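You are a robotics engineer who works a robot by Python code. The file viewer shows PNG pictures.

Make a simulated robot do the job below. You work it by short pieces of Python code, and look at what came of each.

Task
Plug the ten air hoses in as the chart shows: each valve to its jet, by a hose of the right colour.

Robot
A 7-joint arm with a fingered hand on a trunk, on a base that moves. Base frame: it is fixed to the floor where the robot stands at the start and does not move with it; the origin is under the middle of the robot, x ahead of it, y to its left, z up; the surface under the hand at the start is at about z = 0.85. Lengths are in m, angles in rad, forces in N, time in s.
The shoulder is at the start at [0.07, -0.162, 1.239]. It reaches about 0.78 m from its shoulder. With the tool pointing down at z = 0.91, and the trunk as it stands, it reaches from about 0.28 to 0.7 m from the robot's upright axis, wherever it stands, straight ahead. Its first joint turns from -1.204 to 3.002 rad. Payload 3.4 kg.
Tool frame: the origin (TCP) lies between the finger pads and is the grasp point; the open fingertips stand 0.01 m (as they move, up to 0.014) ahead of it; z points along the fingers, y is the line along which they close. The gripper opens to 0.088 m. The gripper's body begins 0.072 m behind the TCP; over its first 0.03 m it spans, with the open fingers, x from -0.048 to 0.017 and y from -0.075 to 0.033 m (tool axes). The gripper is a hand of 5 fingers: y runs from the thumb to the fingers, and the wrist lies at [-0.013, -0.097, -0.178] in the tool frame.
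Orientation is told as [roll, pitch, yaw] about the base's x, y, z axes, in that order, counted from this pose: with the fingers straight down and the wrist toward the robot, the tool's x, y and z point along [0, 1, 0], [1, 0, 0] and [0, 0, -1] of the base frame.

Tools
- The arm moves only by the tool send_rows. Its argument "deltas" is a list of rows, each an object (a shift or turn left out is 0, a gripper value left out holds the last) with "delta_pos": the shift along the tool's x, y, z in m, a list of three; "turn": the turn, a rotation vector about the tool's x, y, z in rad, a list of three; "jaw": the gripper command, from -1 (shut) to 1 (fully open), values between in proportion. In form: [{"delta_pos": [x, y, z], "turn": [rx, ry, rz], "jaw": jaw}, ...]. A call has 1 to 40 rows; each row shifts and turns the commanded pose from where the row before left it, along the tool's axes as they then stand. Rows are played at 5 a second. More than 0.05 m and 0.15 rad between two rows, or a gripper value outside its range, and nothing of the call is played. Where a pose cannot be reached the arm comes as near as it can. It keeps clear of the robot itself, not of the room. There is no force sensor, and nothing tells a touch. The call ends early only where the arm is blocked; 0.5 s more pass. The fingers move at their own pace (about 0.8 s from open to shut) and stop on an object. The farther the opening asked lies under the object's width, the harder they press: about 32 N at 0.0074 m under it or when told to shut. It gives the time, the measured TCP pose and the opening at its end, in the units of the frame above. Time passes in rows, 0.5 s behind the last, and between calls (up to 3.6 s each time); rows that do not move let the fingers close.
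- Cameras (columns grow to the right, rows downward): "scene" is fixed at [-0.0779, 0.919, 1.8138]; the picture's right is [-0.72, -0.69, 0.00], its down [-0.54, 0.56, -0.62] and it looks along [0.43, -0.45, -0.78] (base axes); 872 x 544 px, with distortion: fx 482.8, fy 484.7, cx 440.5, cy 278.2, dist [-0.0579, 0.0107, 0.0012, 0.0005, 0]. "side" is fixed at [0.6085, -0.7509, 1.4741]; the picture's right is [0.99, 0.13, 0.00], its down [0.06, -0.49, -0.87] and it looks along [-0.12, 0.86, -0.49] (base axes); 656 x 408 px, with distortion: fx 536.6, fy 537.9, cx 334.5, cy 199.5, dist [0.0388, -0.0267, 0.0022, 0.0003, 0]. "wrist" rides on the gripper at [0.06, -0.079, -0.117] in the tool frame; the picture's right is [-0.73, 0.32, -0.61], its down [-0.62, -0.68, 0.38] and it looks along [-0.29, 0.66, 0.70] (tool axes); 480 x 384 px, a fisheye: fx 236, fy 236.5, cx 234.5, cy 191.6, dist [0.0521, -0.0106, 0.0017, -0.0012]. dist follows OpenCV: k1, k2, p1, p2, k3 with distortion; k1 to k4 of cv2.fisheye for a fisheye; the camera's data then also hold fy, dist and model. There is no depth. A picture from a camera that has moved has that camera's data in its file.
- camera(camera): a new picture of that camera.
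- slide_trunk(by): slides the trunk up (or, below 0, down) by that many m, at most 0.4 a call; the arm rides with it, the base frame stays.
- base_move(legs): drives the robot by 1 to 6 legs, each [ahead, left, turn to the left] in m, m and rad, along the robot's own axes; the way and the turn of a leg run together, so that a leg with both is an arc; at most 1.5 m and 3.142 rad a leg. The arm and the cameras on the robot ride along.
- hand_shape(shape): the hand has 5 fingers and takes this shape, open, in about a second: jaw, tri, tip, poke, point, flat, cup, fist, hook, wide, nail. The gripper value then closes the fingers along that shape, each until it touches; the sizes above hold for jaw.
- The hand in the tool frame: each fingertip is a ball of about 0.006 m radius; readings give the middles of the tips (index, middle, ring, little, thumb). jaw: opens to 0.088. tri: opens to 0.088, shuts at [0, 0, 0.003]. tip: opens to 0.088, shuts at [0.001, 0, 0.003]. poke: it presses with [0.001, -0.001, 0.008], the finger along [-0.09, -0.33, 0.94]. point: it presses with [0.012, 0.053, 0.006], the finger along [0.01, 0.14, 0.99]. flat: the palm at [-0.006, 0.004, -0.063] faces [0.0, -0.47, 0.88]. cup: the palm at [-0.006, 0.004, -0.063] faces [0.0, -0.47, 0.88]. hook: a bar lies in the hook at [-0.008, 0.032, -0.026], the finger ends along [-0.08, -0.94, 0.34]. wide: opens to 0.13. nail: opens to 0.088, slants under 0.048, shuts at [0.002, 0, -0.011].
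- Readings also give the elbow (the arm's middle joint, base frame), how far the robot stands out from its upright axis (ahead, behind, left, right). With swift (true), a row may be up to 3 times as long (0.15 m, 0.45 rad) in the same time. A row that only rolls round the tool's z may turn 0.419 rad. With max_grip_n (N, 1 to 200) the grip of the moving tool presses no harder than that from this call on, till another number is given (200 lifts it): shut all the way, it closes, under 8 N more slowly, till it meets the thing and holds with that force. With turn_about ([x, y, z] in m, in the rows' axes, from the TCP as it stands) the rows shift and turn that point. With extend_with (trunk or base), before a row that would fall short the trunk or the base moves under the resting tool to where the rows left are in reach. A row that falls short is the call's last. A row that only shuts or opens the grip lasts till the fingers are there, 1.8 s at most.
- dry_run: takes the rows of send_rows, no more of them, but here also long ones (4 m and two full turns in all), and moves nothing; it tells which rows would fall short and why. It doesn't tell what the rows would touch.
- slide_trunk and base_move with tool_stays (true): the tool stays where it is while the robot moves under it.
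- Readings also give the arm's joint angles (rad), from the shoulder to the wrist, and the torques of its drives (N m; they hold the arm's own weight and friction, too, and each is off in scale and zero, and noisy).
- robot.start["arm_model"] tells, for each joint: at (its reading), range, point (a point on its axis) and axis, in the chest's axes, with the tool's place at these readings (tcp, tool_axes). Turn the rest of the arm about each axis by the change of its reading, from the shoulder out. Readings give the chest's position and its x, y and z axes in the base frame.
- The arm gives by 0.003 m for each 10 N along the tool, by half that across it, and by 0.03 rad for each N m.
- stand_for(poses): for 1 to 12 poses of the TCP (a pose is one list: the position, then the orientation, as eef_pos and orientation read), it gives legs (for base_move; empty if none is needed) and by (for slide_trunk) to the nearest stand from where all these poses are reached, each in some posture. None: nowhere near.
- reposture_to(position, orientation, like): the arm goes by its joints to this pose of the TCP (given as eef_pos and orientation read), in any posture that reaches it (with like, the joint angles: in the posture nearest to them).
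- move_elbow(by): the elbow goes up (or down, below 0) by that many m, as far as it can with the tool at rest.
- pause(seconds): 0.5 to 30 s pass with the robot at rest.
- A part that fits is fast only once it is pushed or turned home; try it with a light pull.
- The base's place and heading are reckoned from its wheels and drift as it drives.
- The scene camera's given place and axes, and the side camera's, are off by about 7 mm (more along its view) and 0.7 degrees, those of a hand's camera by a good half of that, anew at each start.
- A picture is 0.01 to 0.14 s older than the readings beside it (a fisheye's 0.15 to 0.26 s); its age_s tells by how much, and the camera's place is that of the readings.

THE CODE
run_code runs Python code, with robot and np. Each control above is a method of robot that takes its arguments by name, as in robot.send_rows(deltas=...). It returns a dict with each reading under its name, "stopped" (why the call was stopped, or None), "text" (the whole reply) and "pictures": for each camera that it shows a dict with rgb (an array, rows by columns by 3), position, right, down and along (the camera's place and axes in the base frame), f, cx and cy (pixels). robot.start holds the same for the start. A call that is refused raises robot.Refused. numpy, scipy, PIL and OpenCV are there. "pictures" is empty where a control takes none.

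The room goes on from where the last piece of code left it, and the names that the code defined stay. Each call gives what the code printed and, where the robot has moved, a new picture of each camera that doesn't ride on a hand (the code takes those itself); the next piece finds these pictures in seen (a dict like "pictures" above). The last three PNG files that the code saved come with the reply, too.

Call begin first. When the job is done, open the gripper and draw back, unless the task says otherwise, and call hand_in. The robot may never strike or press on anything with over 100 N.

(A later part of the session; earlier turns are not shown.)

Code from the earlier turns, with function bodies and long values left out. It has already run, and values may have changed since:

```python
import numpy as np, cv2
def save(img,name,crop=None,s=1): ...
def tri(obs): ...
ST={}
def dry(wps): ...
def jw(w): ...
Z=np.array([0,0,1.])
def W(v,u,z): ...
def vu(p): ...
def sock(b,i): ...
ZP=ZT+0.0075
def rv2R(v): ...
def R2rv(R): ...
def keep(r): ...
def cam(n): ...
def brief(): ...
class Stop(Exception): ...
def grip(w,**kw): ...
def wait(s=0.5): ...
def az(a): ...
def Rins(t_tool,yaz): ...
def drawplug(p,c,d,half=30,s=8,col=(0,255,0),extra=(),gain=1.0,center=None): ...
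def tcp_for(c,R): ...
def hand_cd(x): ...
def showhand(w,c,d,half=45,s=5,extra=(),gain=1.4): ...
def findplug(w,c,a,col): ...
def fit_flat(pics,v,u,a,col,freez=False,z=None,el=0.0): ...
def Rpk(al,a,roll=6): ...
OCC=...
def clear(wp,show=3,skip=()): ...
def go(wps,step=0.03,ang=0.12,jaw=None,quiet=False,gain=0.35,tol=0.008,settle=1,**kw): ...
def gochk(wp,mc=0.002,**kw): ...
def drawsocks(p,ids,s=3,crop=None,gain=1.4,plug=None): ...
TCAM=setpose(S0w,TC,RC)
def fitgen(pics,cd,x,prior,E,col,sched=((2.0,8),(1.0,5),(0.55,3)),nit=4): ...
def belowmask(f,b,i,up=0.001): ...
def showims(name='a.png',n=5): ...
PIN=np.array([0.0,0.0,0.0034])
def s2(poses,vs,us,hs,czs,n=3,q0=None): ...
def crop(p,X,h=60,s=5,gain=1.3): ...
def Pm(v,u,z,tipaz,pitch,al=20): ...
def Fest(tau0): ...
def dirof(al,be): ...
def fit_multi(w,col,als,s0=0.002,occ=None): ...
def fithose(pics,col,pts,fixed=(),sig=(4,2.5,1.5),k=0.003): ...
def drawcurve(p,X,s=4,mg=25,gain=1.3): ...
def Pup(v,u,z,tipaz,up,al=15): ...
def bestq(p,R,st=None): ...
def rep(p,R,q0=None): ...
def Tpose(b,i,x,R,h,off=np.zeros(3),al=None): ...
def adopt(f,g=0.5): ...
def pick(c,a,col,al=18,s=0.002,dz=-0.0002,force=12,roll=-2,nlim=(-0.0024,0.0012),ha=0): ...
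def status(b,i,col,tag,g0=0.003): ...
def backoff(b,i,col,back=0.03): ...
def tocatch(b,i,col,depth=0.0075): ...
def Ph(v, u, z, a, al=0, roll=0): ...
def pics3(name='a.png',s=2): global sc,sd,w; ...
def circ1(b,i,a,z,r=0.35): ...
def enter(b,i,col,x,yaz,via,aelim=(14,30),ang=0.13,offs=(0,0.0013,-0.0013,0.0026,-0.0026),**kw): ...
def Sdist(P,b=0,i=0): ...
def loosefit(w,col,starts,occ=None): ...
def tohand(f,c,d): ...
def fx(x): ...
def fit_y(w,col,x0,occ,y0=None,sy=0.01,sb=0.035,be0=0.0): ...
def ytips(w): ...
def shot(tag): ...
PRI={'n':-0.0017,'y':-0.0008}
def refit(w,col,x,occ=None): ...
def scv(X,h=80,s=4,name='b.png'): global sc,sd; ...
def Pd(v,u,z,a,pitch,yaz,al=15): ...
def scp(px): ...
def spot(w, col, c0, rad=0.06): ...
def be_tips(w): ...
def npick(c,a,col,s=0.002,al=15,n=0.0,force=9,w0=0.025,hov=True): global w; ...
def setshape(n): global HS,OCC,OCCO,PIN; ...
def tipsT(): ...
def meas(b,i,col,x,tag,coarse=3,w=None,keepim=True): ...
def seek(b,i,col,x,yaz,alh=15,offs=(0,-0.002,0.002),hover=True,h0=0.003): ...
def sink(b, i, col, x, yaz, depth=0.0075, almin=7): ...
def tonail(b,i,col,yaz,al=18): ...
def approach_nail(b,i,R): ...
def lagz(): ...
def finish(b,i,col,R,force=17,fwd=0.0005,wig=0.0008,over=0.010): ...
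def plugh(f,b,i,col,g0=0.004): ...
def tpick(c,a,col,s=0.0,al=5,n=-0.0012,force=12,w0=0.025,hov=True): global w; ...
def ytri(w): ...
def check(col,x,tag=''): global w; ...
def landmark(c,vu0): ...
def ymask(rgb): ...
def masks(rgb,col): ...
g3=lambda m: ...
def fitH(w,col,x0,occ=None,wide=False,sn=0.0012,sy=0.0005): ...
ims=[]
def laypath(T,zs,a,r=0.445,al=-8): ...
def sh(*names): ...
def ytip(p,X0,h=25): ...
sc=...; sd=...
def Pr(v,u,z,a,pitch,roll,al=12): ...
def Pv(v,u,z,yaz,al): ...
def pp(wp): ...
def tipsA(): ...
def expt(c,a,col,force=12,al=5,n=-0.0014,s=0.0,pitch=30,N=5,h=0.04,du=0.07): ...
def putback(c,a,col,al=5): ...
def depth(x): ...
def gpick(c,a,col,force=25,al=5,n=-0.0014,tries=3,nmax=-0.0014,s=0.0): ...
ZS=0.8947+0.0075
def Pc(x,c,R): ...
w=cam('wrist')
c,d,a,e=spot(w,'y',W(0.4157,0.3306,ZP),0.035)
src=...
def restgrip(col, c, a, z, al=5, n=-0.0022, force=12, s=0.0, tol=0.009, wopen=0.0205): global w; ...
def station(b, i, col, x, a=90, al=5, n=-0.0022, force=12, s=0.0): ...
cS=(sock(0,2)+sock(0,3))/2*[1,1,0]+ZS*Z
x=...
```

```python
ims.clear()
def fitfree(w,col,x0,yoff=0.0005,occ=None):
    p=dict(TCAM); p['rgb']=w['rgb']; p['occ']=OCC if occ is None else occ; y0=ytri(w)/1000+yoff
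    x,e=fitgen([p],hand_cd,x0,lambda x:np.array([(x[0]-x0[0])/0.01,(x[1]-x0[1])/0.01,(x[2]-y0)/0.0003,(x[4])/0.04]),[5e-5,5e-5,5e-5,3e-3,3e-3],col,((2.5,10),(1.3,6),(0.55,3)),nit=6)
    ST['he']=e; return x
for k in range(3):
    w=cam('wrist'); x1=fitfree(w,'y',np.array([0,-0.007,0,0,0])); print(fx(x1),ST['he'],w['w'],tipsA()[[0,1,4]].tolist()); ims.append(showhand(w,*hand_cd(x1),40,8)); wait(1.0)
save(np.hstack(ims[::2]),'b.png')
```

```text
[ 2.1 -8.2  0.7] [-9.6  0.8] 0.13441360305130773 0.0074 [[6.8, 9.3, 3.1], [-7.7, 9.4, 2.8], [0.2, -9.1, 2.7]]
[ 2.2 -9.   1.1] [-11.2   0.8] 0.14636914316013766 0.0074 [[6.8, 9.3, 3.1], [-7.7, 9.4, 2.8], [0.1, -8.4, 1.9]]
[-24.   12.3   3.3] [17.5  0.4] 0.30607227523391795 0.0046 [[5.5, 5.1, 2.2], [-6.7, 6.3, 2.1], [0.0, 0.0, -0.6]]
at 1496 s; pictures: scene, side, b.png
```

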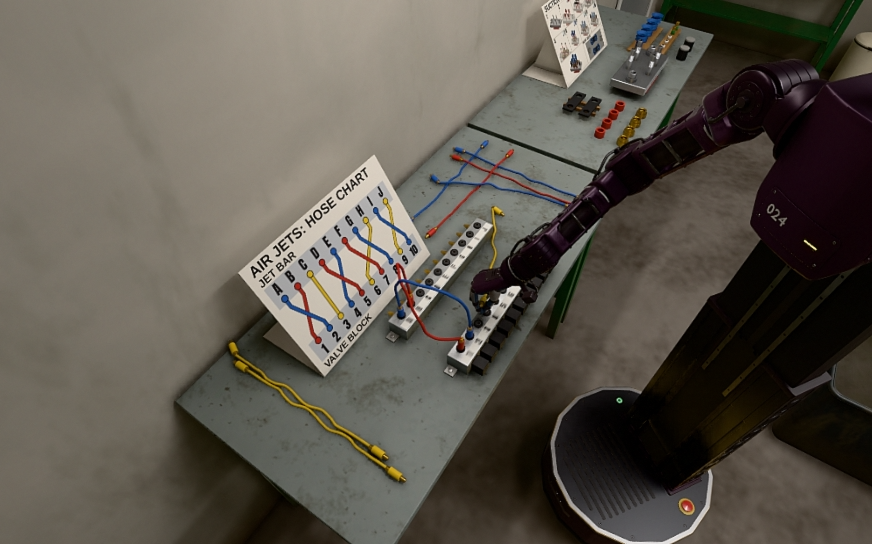

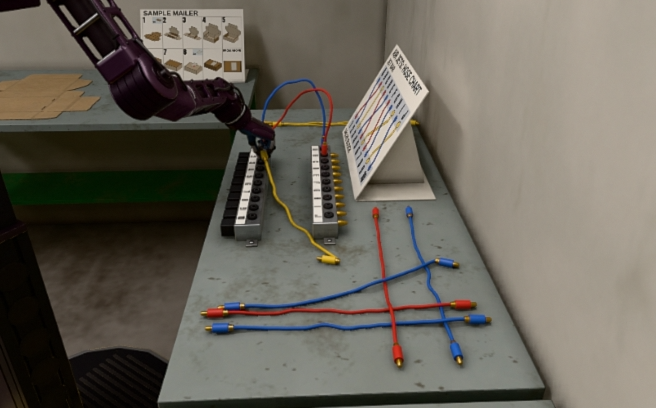

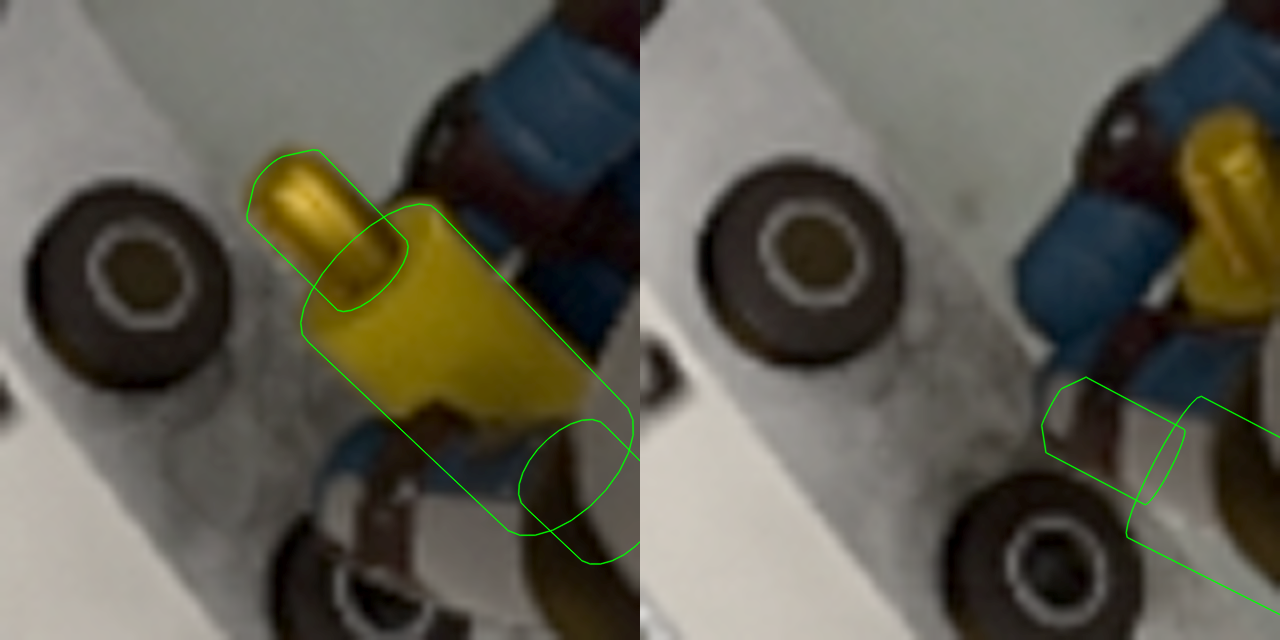

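```python
ims.clear()
gochk([Pr(0.355,0.357,0.93,108,0,0,5),Pr(0.405,0.345,0.915,102,0,0,5),Pr(0.412,0.345,0.875,100,0,0,5),Pr(0.412,0.345,0.8595,100,0,0,5)],step=0.012,quiet=True,settle=1,mc=-0.002)
keep(robot.send_rows(deltas=[{'jaw':jw(v_)} for v_ in (0.004,0.008,0.012,0.016,0.021,0.027)]+[{},{}],max_grip_n=12))
go([Ph(0.412,0.33,0.886,100,5)],step=0.012,quiet=True,settle=3)
pics3('a.png'); c,d,a,e=spot(w,'y',W(0.412,0.34,ZP),0.04); print(brief())
```

```text
spot [0.4135 0.334  0.8578] 282.0 r0.16 1332
t1504 vuz[0.4124, 0.3289, 0.8903] w0.0258 q[0.12, 0.59, -0.38, 1.23, 0.02, -0.8, 1.26] elb[0.19, 0.09, 1.18] base[-0.146, 0.178, 0.943] cz1.440
at 1504 s; pictures: scene, side, a.png
```

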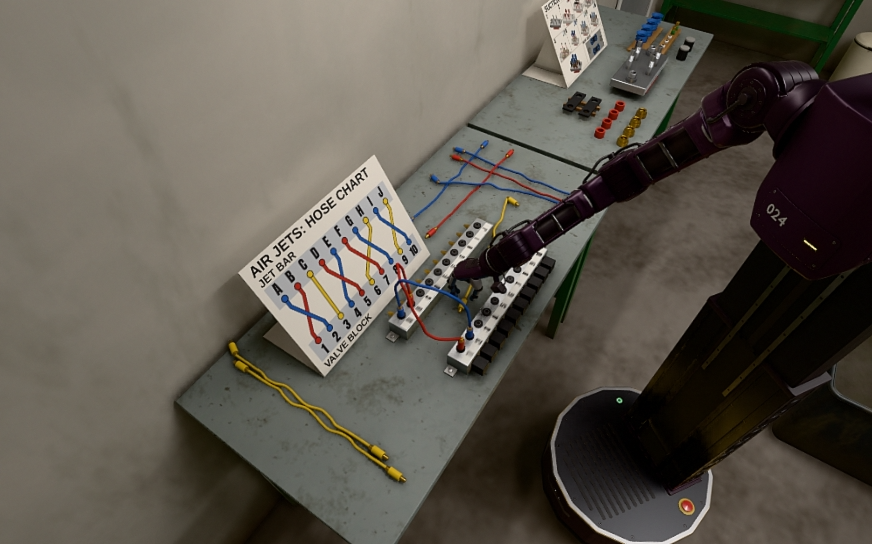

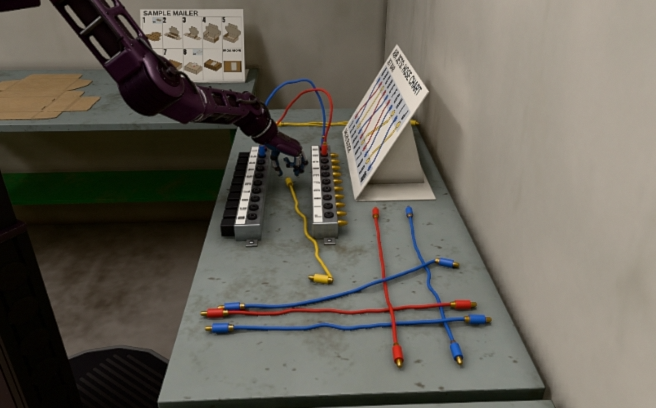

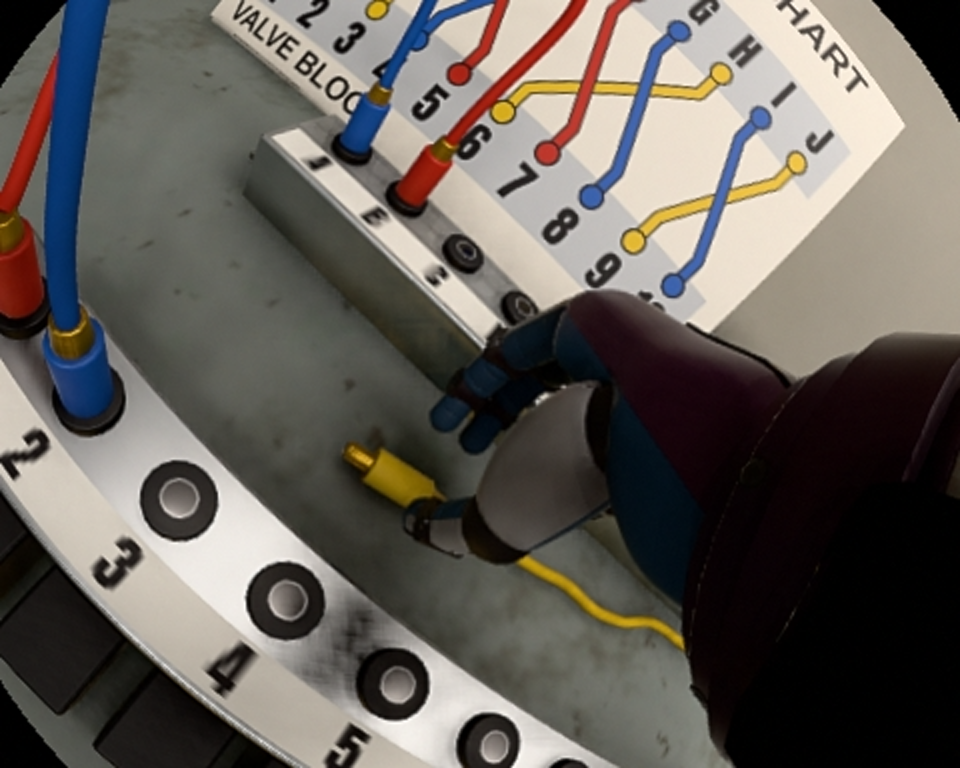

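```python
src='''
def spot2(w,col,c0,a0,rad=0.04):
    c,d,a,e=spot(w,col,c0,rad)
    if np.cos(np.radians(a-a0))<0:
        c,d,a,e=findplug(w,c,a+180,col); a%=360; print('flip',vu(c).round(4),round(a,1),'r%.2f'%e)
    return c,d,a,e
def tpick(c,a,col,s=0.0,al=5,n=-0.0018,force=12,w0=0.0235,hov=True):
    global w
    if hov:
        Rp=Rpk(al,a,0); go([(tcp_for(c-(s+0.014)*az(a)+0.028*Z,Rp),Rp,0.015)],step=0.03,quiet=True,settle=3,jaw=jw(0.027)); w=cam('wrist')
        c2,d2,a2,e=findplug(w,c,a,col); print('plug',vu(c2).round(4),round(a2,1),'res',round(e,3),'moved',(vu(c2-c)*1000).round(1)); ims.append(drawplug(w,c2,az(a2),40,4,gain=1.4))
        assert e<0.2 and np.linalg.norm(c2-c)<0.012,'plug not where expected'
        c,a=c2,a2
    Rp=Rpk(al,a,0); g=c-s*az(a)
    go([(tcp_for(g+0.016*Z,Rp),Rp),(tcp_for(g+0.008*Z,Rp),Rp)],step=0.01,jaw=jw(w0),quiet=True,settle=1)
    go([(tcp_for(g+(n+0.0003)*Z,Rp),Rp)],step=0.004,gain=0,quiet=True,settle=3); dz=0
    for k in range(4):
        w=cam('wrist'); c1,d1,a1,e1=findplug(w,c,a,col); xp=tohand(w,c1,d1); print('   down',fx(xp),'r%.2f'%e1)
        if k==3 or (-0.0006<xp[1]-n<0.00035 and abs(xp[2]-0.0003)<0.002 and abs(xp[0]-s)<0.0016 and abs(xp[4])<0.08): break
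        R2=Rpk(al,a1,0) if abs(xp[4])>0.05 else ST['R']; dd=(c1-s*d1+n*Z-0.0003*R2[:,1])-(w['tp']+w['tR']@PIN)
        dd[2]=max(dd[2],-0.0025-dz); dz+=dd[2]
        go([(ST['p']+ST['R']@PIN-R2@PIN+dd*[0.7,0.7,0.9],R2)],step=0.004,gain=0,quiet=True,settle=3); c,a=c1,a1
    keep(robot.send_rows(deltas=[{'jaw':-1},{'jaw':-1},{},{}],max_grip_n=5)); w=cam('wrist'); f=dict(w); f['occ']=OCC
    c2,d2,a2,e2=fit_flat([f],*vu(c1)[:2],a1,col); xq=tohand(w,c2,d2); print('   shut',fx(xq),'r%.2f'%e2,'tips y %.1f'%ytri(w),w['w'])
    yt=ytri(w)/1000+0.0005
    PRI['n'],PRI['y'],PRI['be']=xq[1],np.clip(xq[2],yt-0.0007,yt+0.0007),0.7*xq[4]
    go([(ST['p']+0.004*Z,ST['R']),(ST['p']+0.016*Z,ST['R'])],step=0.006,max_grip_n=force,quiet=True,settle=3,gain=0)
    x=check(col,xq,'lifted'); PRI['al']=x[3]; ST['c']=(c2,a2)
    return x
def putback(c,a,col,al=5):
    v,u,_=vu(c)
    go([Pr(v,u,ZP+0.001,a,0,0,al)],step=0.008,quiet=True,settle=1,gain=0)
    keep(robot.send_rows(deltas=[{'jaw':jw(v_)} for v_ in (0.013,0.018,0.023,0.027)]+[{}],max_grip_n=12))
    R=Rpk(al,a,0); go([(tcp_for(c-0.014*az(a)+0.028*Z,R),R)],step=0.012,quiet=True,settle=3)
    return spot2(cam('wrist'),col,c,a,0.035)
def gpick(c,a,col,force=12,al=5,n=-0.0018,tries=3,s=0.0):
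    for k in range(tries):
        x=tpick(c,a,col,al=al,n=n,force=force,s=s,hov=k==0); D=depth(x); T=tipsA(); print('   depth',D,T[[0,1,4]].tolist())
        if ST['he']<0.2 and -0.003<x[1]<-0.00125 and D.mean()>0.7 and D[1]>0.5 and T[1][0]>-10 and abs(x[0]-s)<0.0025 and 1<np.degrees(x[3])<13 and ST['r']['grip_width']>0.0088: return x
        c,d,a,e=putback(*ST['c'],col,al)
    raise Stop()
'''
open('/workdir/runs/start0/lib48.py','w').write(src); exec(src)
ims.clear()
c,d,a,e=spot2(w,'y',W(0.412,0.34,ZP),100)
try:
    x=gpick(c,a,'y')
    path=[Pr(0.405,0.335,0.925,100,-3,20,5),Pr(0.385,0.32,0.96,104,5,52,5),Pr(0.365,0.32,0.975,104,28,80,5),Pr(0.35,0.335,0.975,103,56,94,5),Pr(0.345,0.36,0.96,110,78,92,5)]
    go(path[:3],step=0.022,ang=0.13,quiet=True,settle=1); x=check('y',x,'rolled'); print(depth(x),tipsA()[[0,1,4]].tolist())
    if x[3]>np.radians(-5) and ST['r']['grip_width']>0.0085 and x[1]<0:
        go(path[3:],step=0.022,ang=0.12,quiet=True,settle=2); x=check('y',x,'over'); print(depth(x),tipsA()[[0,1,4]].tolist())
finally:
    save(w['rgb'],'a.png',None,2); showims('b.png'); print(brief())
```

```text
spot [0.4135 0.334  0.8578] 282.0 r0.16 1332
flip [0.4135 0.3339 0.8578] 102.1 r0.12
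plug [0.4129 0.3335 0.8578] 102.0 res 0.099 moved [-0.6 -0.3 -0. ]
   down [-0.3 -1.   0.3] [ 5.1 -1.5] r0.12
   down [ 0.1 -1.6  0. ] [ 5.2 -1. ] r0.11
   shut [ 0.6 -1.3 -0.7] [5.1 1.1] r0.14 tips y -1.2 0.0133
   lifted [ 0.3 -0.9 -0.6] [4.6 1. ] r0.11 ty -1.2 w 0.0115
   depth [-0.6  1.7 -0.6] [[7.5, 10.2, 2.6], [-8.2, 10.3, 3.7], [-0.4, -12.7, 2.0]]
spot [0.4121 0.3337 0.8578] 100.7 r0.10 1508
   down [-0.6 -0.9  0.5] [ 4.7 -1.3] r0.12
   down [-0.1 -1.6  1. ] [ 4.8 -1.1] r0.12
   shut [ 0.6 -1.8 -1.5] [ 4.8 -5. ] r0.14 tips y -1.8 0.0092
   lifted [ 0.6 -1.4 -1.3] [ 4.9 -3.2] r0.13 ty -1.7 w 0.0075
   depth [0.6 1.9 1.2] [[9.0, 9.0, 3.6], [-8.2, 10.3, 3.4], [-0.4, -13.0, 3.4]]
spot [0.4097 0.3335 0.8578] 105.8 r0.10 1495
   down [ 1.  -0.1 -1.4] [ 5.1 -1.1] r0.13
   down [ 0.6 -2.3 -1. ] [ 5.2 -1.2] r0.11
   shut [ 0.1 -2.3 -2. ] [ 5.3 -2.5] r0.13 tips y -2.3 0.0089
   lifted [ 0.1 -2.5 -1.7] [ 8.  -1.9] r0.12 ty -1.3 w 0.0087
   depth [1.9 3.5 0.5] [[7.1, 8.3, 4.0], [-6.7, 10.7, 3.7], [0.8, -12.1, 1.7]]
spot [0.4055 0.3338 0.8578] 107.7 r0.10 1543
t1536 vuz[0.4131, 0.3204, 0.8903] w0.0272 q[0.1, 0.67, -0.44, 1.24, 0.12, -0.68, 1.16] elb[0.2, 0.07, 1.2] base[-0.146, 0.178, 0.943] cz1.441 
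Traceback (most recent call last):
  File "code240", line 47, in <module>
    x=gpick(c,a,'y')
Stop
at 1537 s; pictures: scene, side, a.png, b.png
```

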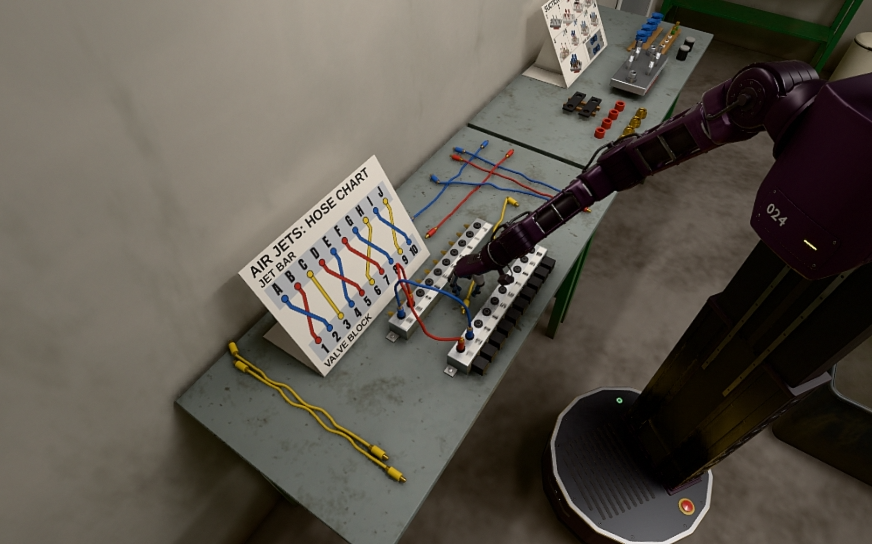

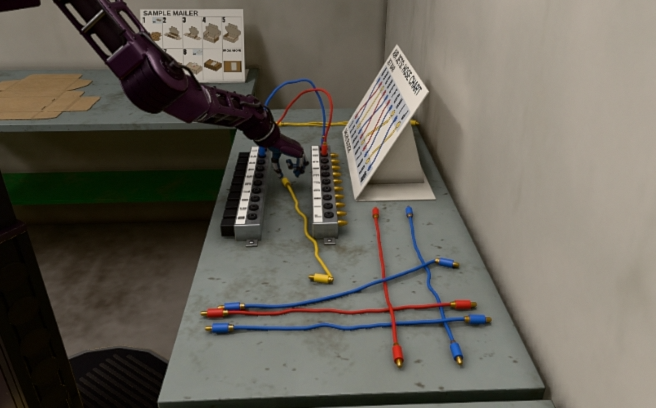

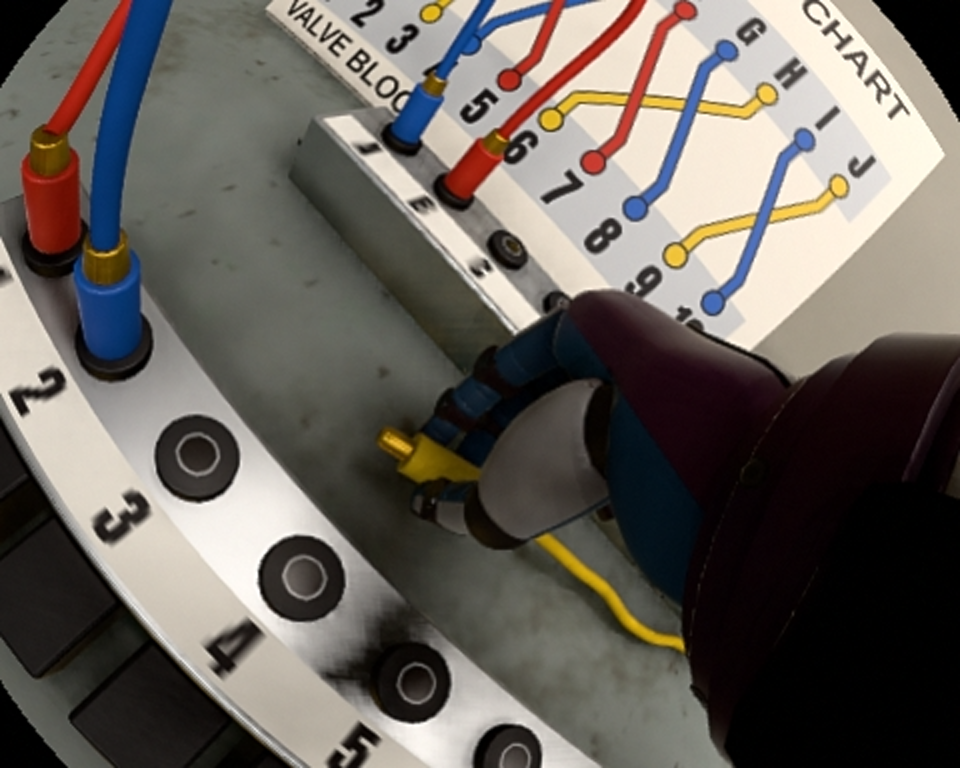

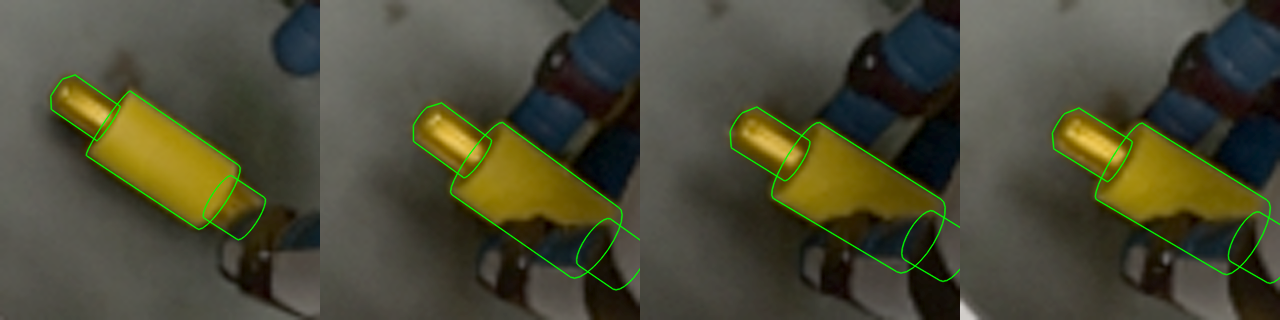

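```python
src='''
def gpick(c,a,col,force=12,al=5,n=-0.0019,tries=3,s=0.0):
    for k in range(tries):
        x=tpick(c,a,col,al=al,n=n,force=force,s=s,hov=k==0); D=depth(x); T=tipsA(); print('   depth',D,T[[0,1,4]].tolist())
        if ST['he']<0.2 and -0.0032<x[1]<-0.00135 and D.mean()>0.6 and D[1]>0.3 and T[1][0]>-10.5 and abs(x[0]-s)<0.0025 and 1<np.degrees(x[3])<13: return x
        c,d,a,e=putback(*ST['c'],col,al)
    raise Stop()
'''
open('/workdir/runs/start0/lib49.py','w').write(src); exec(src)
ims.clear()
c,d,a,e=spot2(cam('wrist'),'y',W(0.4055,0.334,ZP),105)
try:
    x=gpick(c,a,'y')
    path=[Pr(0.403,0.335,0.925,103,-3,20,5),Pr(0.385,0.32,0.96,104,5,52,5),Pr(0.365,0.32,0.975,104,28,80,5),Pr(0.35,0.335,0.975,103,56,94,5),Pr(0.345,0.36,0.96,110,78,92,5)]
    go(path[:3],step=0.022,ang=0.13,quiet=True,settle=1); x=check('y',x,'rolled'); print(depth(x),tipsA()[[0,1,4]].tolist())
    if x[3]>np.radians(-5) and ST['r']['grip_width']>0.005 and x[1]<0:
        go(path[3:],step=0.022,ang=0.12,quiet=True,settle=2); x=check('y',x,'over'); print(depth(x),tipsA()[[0,1,4]].tolist())
finally:
    save(w['rgb'],'a.png',None,2); showims('b.png'); print(brief())
```

```text
spot [0.4055 0.3338 0.8578] 107.8 r0.10 1541
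plug [0.4055 0.3335 0.8578] 107.6 res 0.102 moved [-0.1 -0.3  0. ]
   down [ 0.3 -1.3 -0.7] [ 4.8 -0.9] r0.10
   down [ 0.3 -1.6 -0.4] [ 4.8 -0.6] r0.10
   shut [ 0.2 -2.2 -1. ] [ 4.8 -2.4] r0.12 tips y -1.0 0.0125
   lifted [-0.  -1.7 -1. ] [ 7.  -1.7] r0.12 ty -1.0 w 0.0098
   depth [1.6 1.2 0.3] [[6.3, 9.4, 4.3], [-7.0, 10.5, 2.3], [-0.2, -11.9, 2.2]]
   rolled [-0.4 -1.9 -0.8] [ 3.8 -1.1] r0.17 ty -1.0 w 0.0097
[2.1 1.  0.5] [[6.3, 9.4, 4.3], [-7.0, 10.5, 2.3], [-0.2, -11.9, 2.2]]
   over [ 0.6 -1.5 -0.9] [-2.3 -0.5] r0.12 ty -1.8 w 0.0097
[ 2.4 -0.1 -0.3] [[6.3, 9.4, 4.3], [-7.0, 10.5, 2.3], [0.4, -13.6, 1.8]]
t1550 vuz[0.3441, 0.3578, 0.9581] w0.0097 q[-0.12, 0.52, -0.5, 1.1, -2.43, -0.83, 1.67] elb[0.13, 0.05, 1.16] base[-0.146, 0.178, 0.943] cz1.440
at 1551 s; pictures: scene, side, a.png, b.png
```

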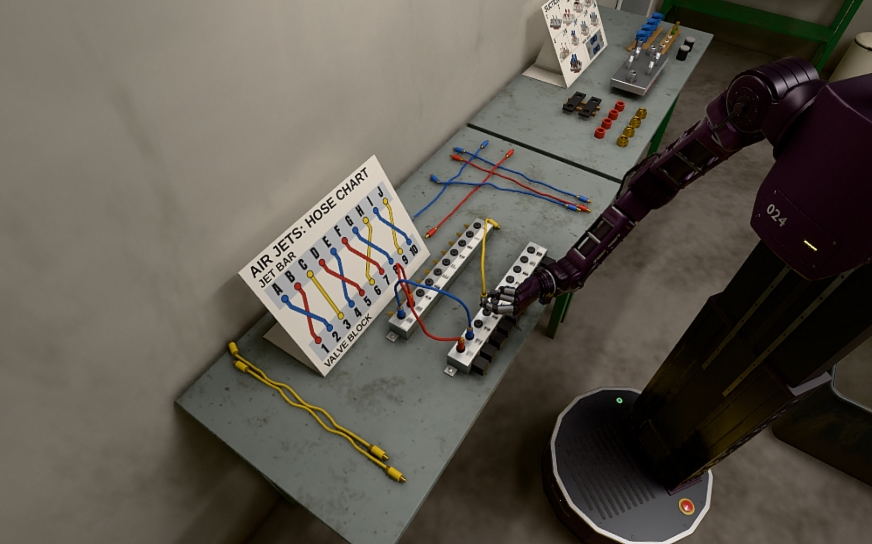

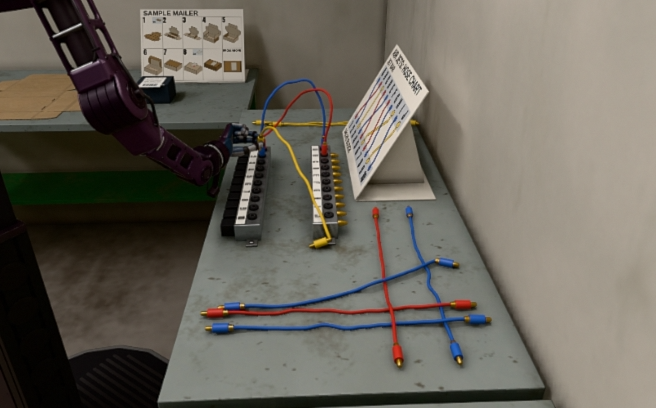

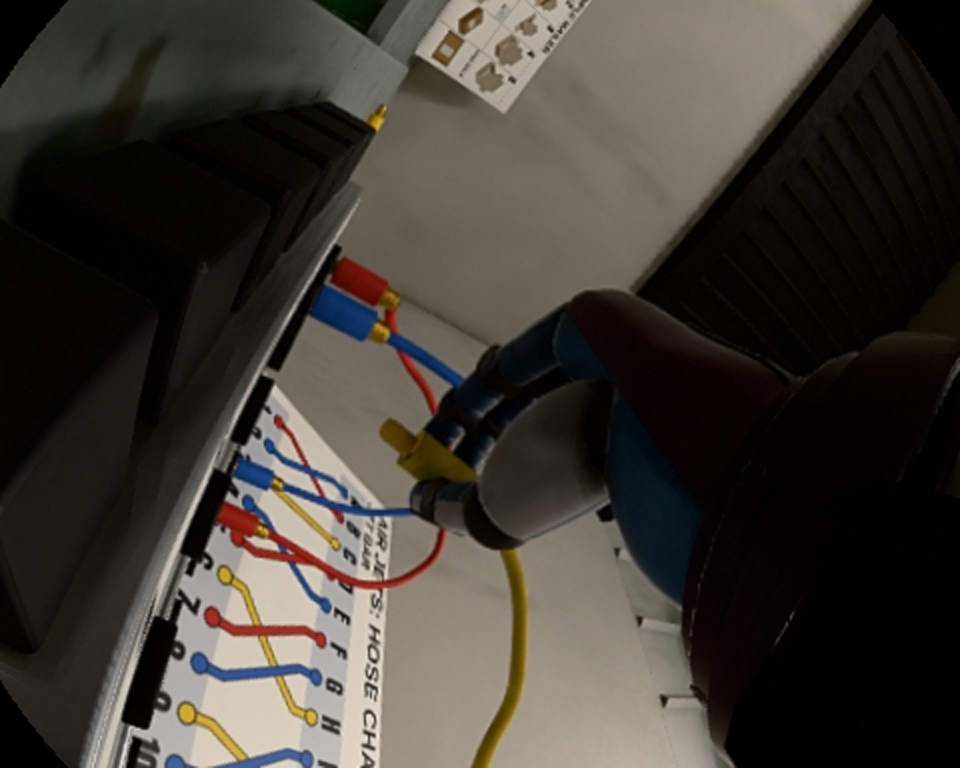

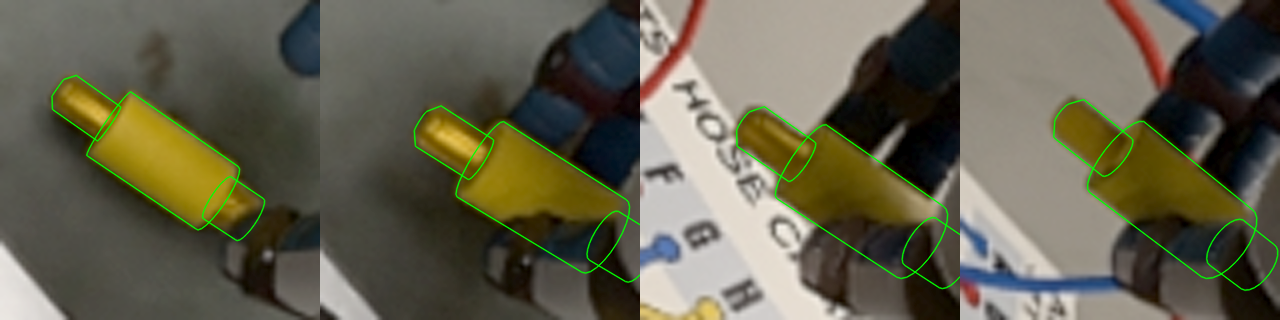

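```python
src='''
def sink(b,i,col,x,yaz,depth=0.0075,almin=7):
    # tip is in the mouth: turn upright about the tip and push to the catch
    e=ST['e']; ch,dh=hand_cd(x); K=ch+0.021*dh; R1=Rins(dirof(max(x[3],np.radians(almin)),0.7*x[4]),yaz); R0_=ST['R']; Kw=ST['p']+R0_@K
    Rm=rv2R(0.5*R2rv(R1@R0_.T))@R0_; D=depth+e[2]; sh_=0.021*(R1@dh)*[1,1,0]*0.8
    go([(Kw-0.0007*Z-Rm@K,Rm),(Kw-0.0014*Z-R1@K+0.5*sh_,R1),(Kw-0.0025*Z-R1@K+sh_,R1),(Kw-(D+0.0015)*Z-R1@K+sh_,R1)],step=0.002,ang=0.04,quiet=True,gain=0,settle=3)
    w=cam('wrist'); x=fitH(w,col,x,occ=belowmask(w,b,i,0.004),wide=True); ch,dh=hand_cd(x); tip=w['tp']+w['tR']@(ch+0.025*dh)-sock(b,i)
    print('   sunk',fx(x),'r%.2f'%ST['he'],'tip',(vu(tip)*1000).round(1),'F',Fest(ST['tau0']).round(0),'lag',(vu(ST['mp']-ST['p'])*1000).round(1)); ims.append(drawsocks(w,[(b,i)],4,(145,178,235,268),plug=(w['tp']+w['tR']@ch,w['tR']@dh)))
    go([(ST['p']+0.0015*Z,R1)],quiet=True,gain=0,settle=1); return tip[2],x
'''
open('/workdir/runs/start0/lib50.py','w').write(src); exec(src)
ims.clear()
R=Rins(dirof(np.radians(12),0),112); clear([Tpose(0,2,x,R,0.03),Tpose(0,2,x,R,-0.004)],4); R=Rins(dirof(np.radians(8),0),112); clear([Tpose(0,2,x,R,0.0),Tpose(0,2,x,R,-0.009)],4)
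try:
    ok,x=seek(0,2,'y',x,112,alh=12)
    print(ok)
    if ok: tz,x=sink(0,2,'y',x,112,almin=8)
finally:
    pics3('a.png'); showims('b.png'); print(brief())
```

```text
clear [('plug0_1', 8, 'idip', '3/3'), ('coil', 14, 'cam', '3/3'), ('vsock', 14, 'thip', '3/3'), ('valve', 19, 'idip', '3/3')]
clear [('table', 5, 'cam', '1/1'), ('vsock', 9, 'thip', '1/1'), ('plug0_1', 10, 'idip', '0/1'), ('valve', 13, 'idip', '1/1')]
bad fit / plug lost 0.0085
False
t1557 vuz[0.3476, 0.3835, 0.9324] w0.0085 q[-0.08, 0.5, -0.48, 1.16, -2.36, -0.52, 1.49] elb[0.14, 0.06, 1.16] base[-0.146, 0.178, 0.943] cz1.440
at 1557 s; pictures: scene, side, a.png, b.png
```

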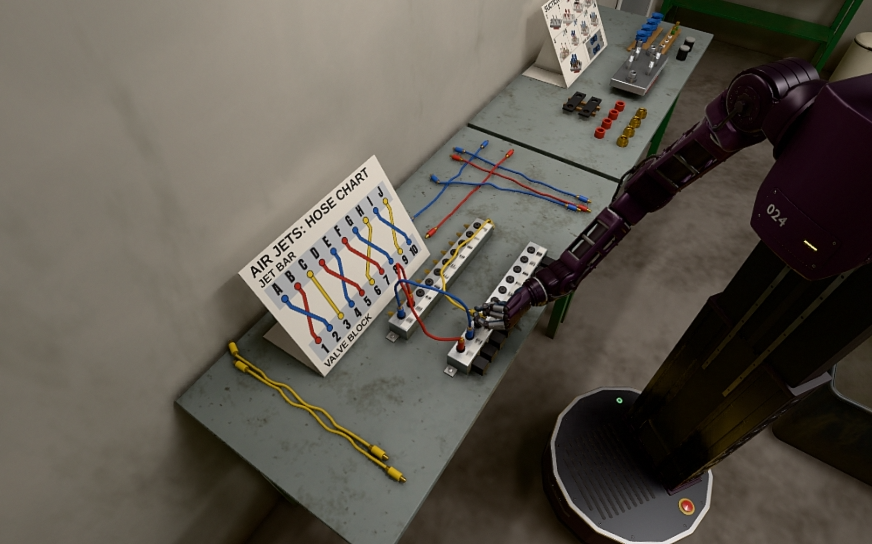

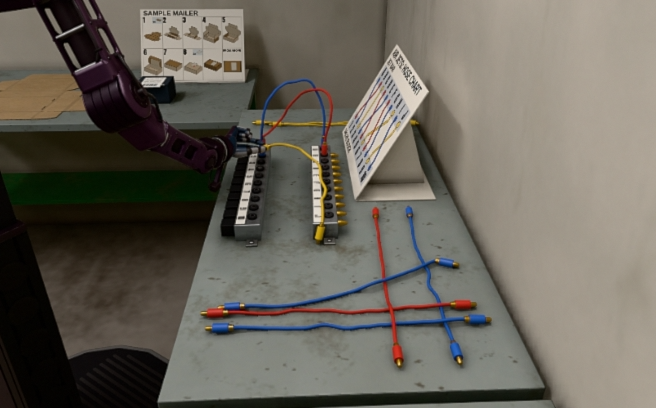

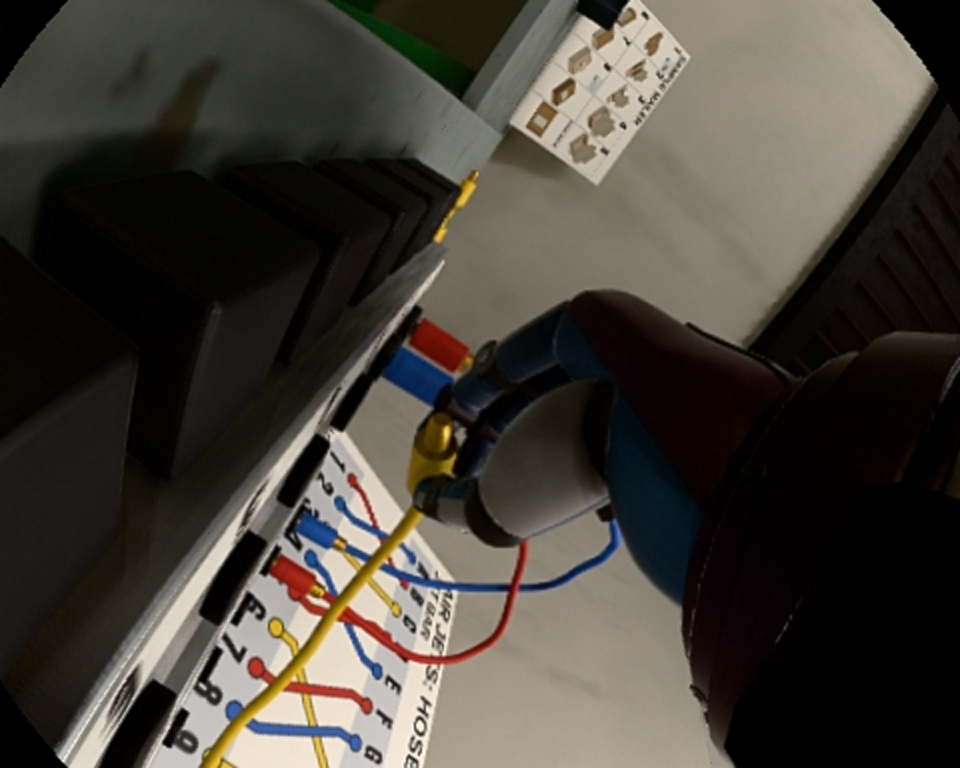

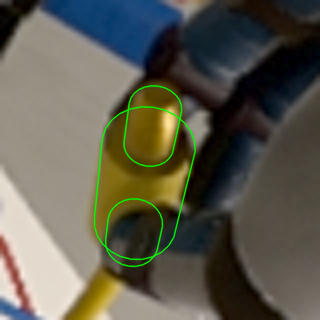

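```python
ims.clear()
Rh=Ph(0,0,0,108,15)[1]
back=[Pv(0.35,0.36,0.965,105,25),Pm(0.375,0.32,1.0,160,45,5),Pm(0.40,0.28,1.08,130,5,5),Ph(0.42,0.19,1.20,118,10),Ph(0.44,0.10,1.28,112,20)]
hang=[Ph(0.43,0.07,1.315,110,25),Ph(0.40,0.02,1.32,108,28),Ph(0.385,-0.02,1.32,108,28)]
print(dry(back+hang)[:200])
gochk(back,step=0.035,quiet=True,settle=0); go(hang,step=0.012,quiet=True,settle=4)
pics3('a.png'); X,e=tri([(p,ytip(p,W(0.39,-0.03,0.885),40)) for p in (sc,sd)]); print(vu(X).round(3),e,brief())
```

```text
every row is in reach
fingertips at the last pose, as now bent (base frame): [[0.381, 0.06, 1.325], [0.385, 0.044, 1.32], [0.394, 0.005, 1.363], [0.398, -0.005, 1.362], [0.367, 0.042, 1.322]]
[0.417 0.097 0.855] [array([-13.7,  -6.7]), array([-18.9,   5. ])] t1570 vuz[0.386, -0.0228, 1.3239] w0.0002 q[0.58, 2.5, -1.64, 1.76, 0.38, 0.74, 2.01] elb[0.12, -0.09, 1.63] base[-0.146, 0.178, 0.943] cz1.441
at 1572 s; pictures: scene, side, a.png
```

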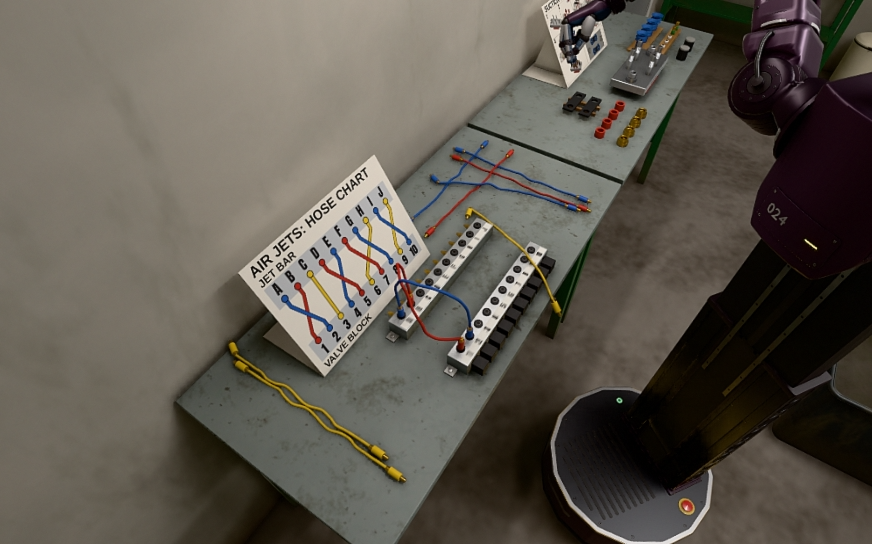

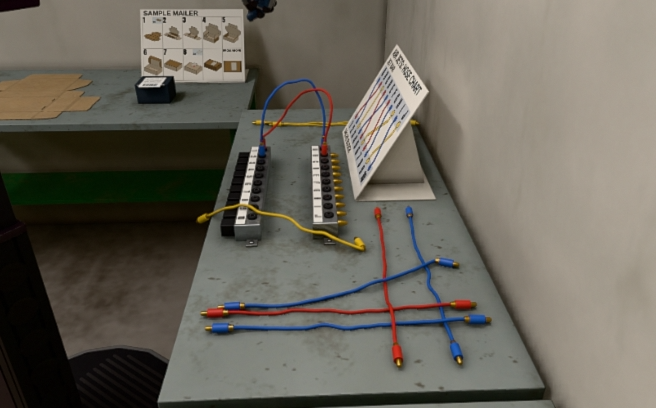

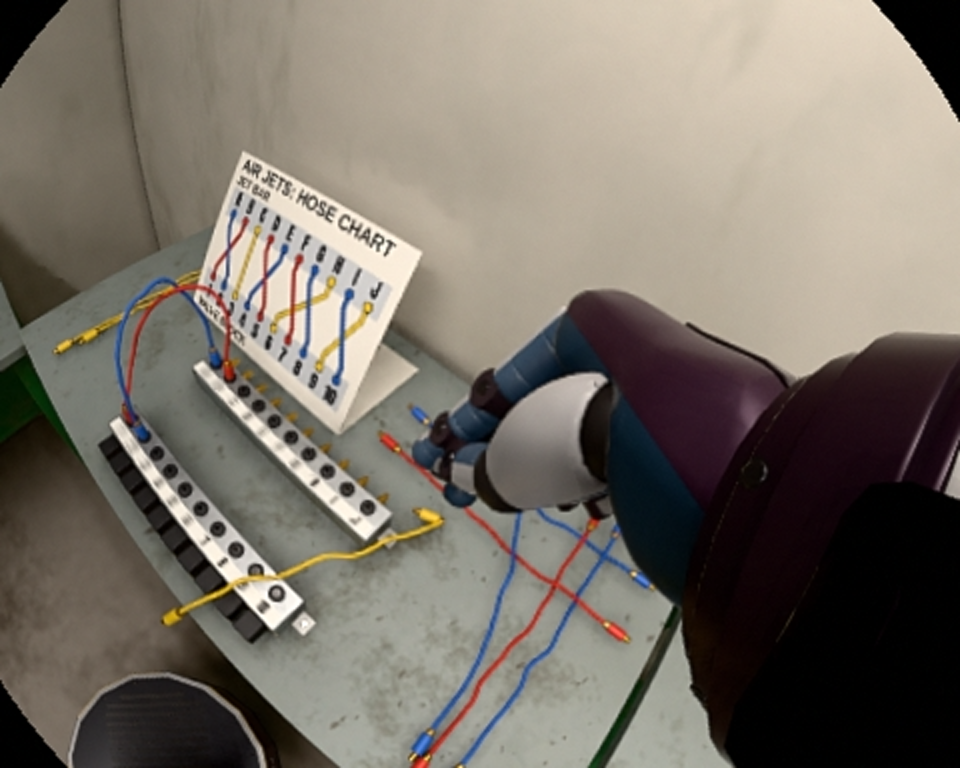

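```python
wait(1.0); pics3('a.png')
X,e=tri([(sc,(556,306)),(sd,(204,218)),(w,(86,308))]); print(vu(X).round(3),e)
save(np.hstack([crop(sc,X,30,7),crop(sd,X,30,7),crop(w,X,30,7)]),'b.png')
X2,e=tri([(sc,(469,213)),(sd,(359,242)),(w,(214,258))]); print(vu(X2).round(3),e)
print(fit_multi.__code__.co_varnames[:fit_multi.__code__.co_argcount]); sh('fit_multi','findplug','tohand','fithose'); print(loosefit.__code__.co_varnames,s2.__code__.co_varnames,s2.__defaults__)
```

```text
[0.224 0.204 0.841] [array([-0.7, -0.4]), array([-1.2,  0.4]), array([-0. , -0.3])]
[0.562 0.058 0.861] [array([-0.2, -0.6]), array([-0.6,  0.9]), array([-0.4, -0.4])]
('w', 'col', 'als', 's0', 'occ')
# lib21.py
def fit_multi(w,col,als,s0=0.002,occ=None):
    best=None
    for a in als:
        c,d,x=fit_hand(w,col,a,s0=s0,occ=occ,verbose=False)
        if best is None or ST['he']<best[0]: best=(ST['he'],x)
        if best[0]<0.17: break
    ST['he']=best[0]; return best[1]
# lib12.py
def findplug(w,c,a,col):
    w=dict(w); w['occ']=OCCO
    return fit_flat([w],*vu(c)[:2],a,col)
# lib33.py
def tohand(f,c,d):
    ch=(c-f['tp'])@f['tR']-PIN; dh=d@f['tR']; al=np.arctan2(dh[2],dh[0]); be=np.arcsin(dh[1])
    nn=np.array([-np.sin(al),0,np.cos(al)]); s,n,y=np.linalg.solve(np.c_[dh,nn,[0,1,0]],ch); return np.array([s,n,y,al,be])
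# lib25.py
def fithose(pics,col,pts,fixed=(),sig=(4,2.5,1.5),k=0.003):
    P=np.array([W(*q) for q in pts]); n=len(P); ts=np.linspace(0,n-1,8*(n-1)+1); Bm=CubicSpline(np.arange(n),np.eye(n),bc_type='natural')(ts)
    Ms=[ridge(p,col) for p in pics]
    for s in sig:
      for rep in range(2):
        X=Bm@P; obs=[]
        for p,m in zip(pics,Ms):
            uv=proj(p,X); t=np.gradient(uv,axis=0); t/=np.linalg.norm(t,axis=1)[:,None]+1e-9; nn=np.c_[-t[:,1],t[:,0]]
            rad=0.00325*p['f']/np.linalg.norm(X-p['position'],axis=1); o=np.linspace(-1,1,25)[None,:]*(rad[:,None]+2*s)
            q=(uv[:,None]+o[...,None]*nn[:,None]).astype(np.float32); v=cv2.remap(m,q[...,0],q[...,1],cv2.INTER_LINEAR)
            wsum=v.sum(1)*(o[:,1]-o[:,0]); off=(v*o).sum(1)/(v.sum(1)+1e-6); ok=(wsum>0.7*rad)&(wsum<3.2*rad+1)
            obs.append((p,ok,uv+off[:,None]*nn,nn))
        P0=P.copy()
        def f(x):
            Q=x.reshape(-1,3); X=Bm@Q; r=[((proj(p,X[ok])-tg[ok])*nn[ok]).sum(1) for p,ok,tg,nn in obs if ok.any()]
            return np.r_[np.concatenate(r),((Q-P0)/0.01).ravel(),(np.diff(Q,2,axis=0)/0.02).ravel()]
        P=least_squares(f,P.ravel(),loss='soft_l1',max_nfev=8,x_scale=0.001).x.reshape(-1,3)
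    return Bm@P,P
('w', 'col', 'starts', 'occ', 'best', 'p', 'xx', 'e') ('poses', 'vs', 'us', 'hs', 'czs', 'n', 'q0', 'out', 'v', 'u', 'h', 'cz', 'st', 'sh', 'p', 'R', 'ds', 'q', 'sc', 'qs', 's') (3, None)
at 1577 s; pictures: scene, side, a.png, b.png
```

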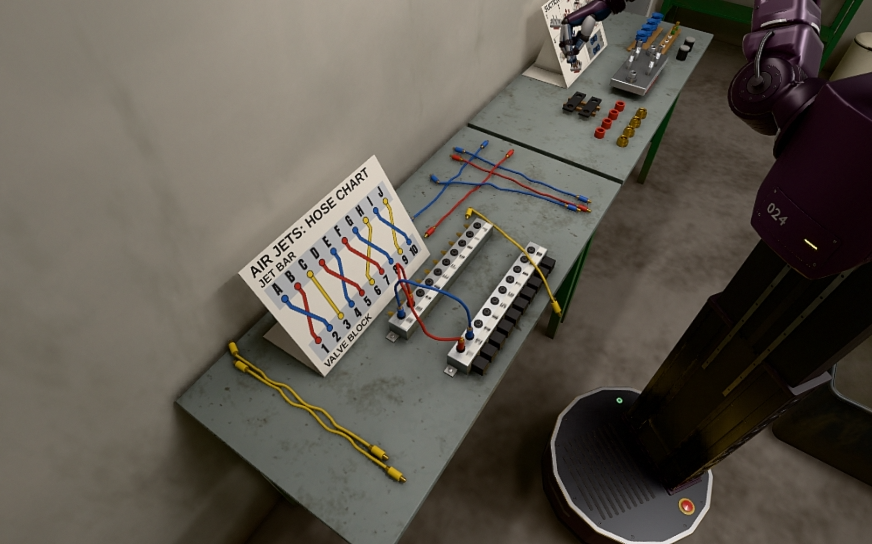

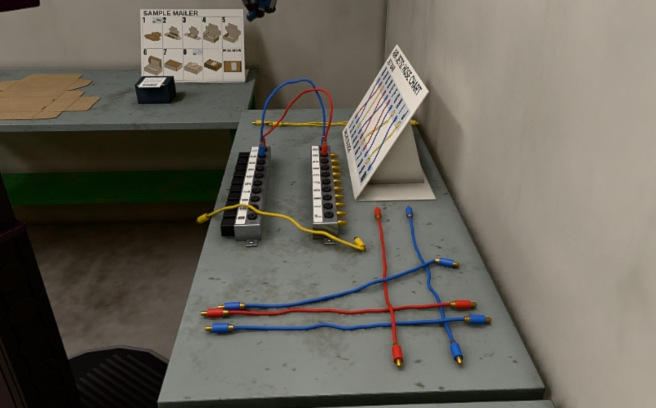

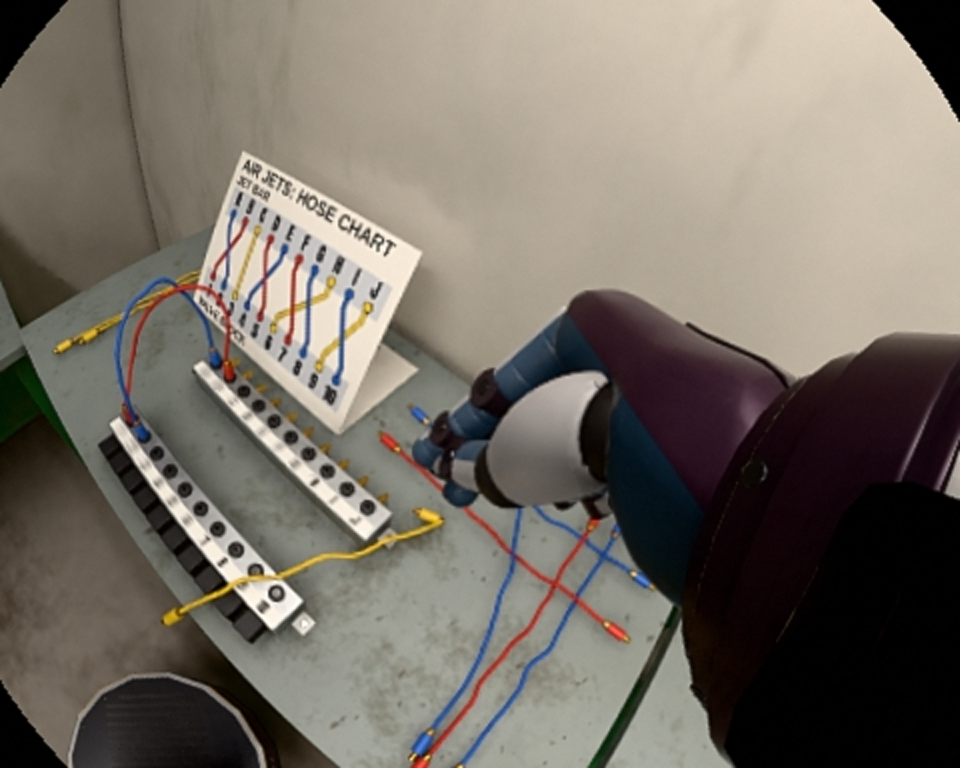

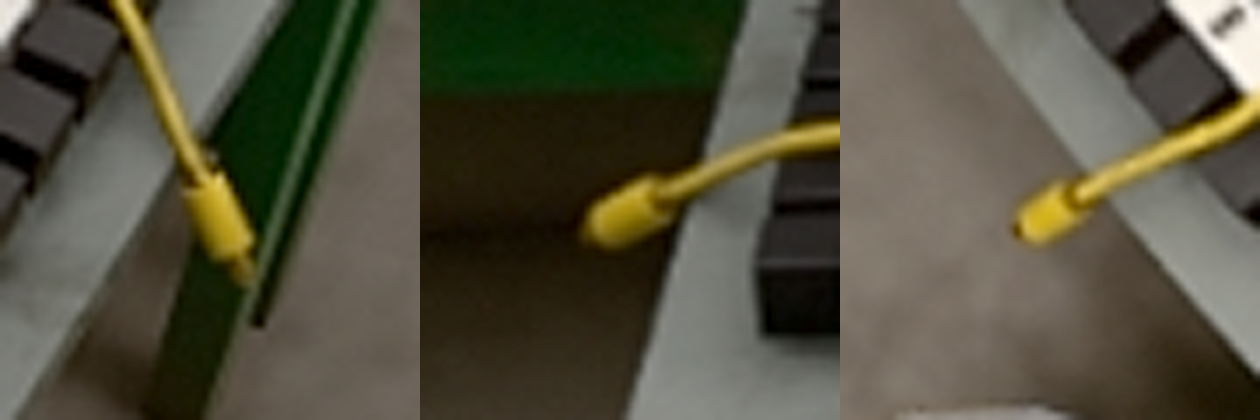

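```python
ims.clear(); grip(0.027)
P1=Ph(0.225,0.20,0.905,160,10); P2=Ph(0.235,0.195,0.875,150,0)
way=[Ph(0.36,0.10,1.20,120,10),Ph(0.27,0.18,1.02,145,5),P1]
print(dry(way+[P2,Ph(0.224,0.204,0.841,160,5)])[:400]); clear(way+[P2])
```

```text
every row is in reach
fingertips at the last pose, as now bent (base frame): [[0.179, 0.262, 0.841], [0.192, 0.259, 0.839], [0.205, 0.231, 0.889], [0.216, 0.229, 0.893], [0.178, 0.222, 0.841]]
clear [('coil', 17, 'rpip', '27/27'), ('table', 33, 'idip', '27/27'), ('valve', 38, 'lpip', '27/27')]
at 1584 s; pictures: scene, side
```

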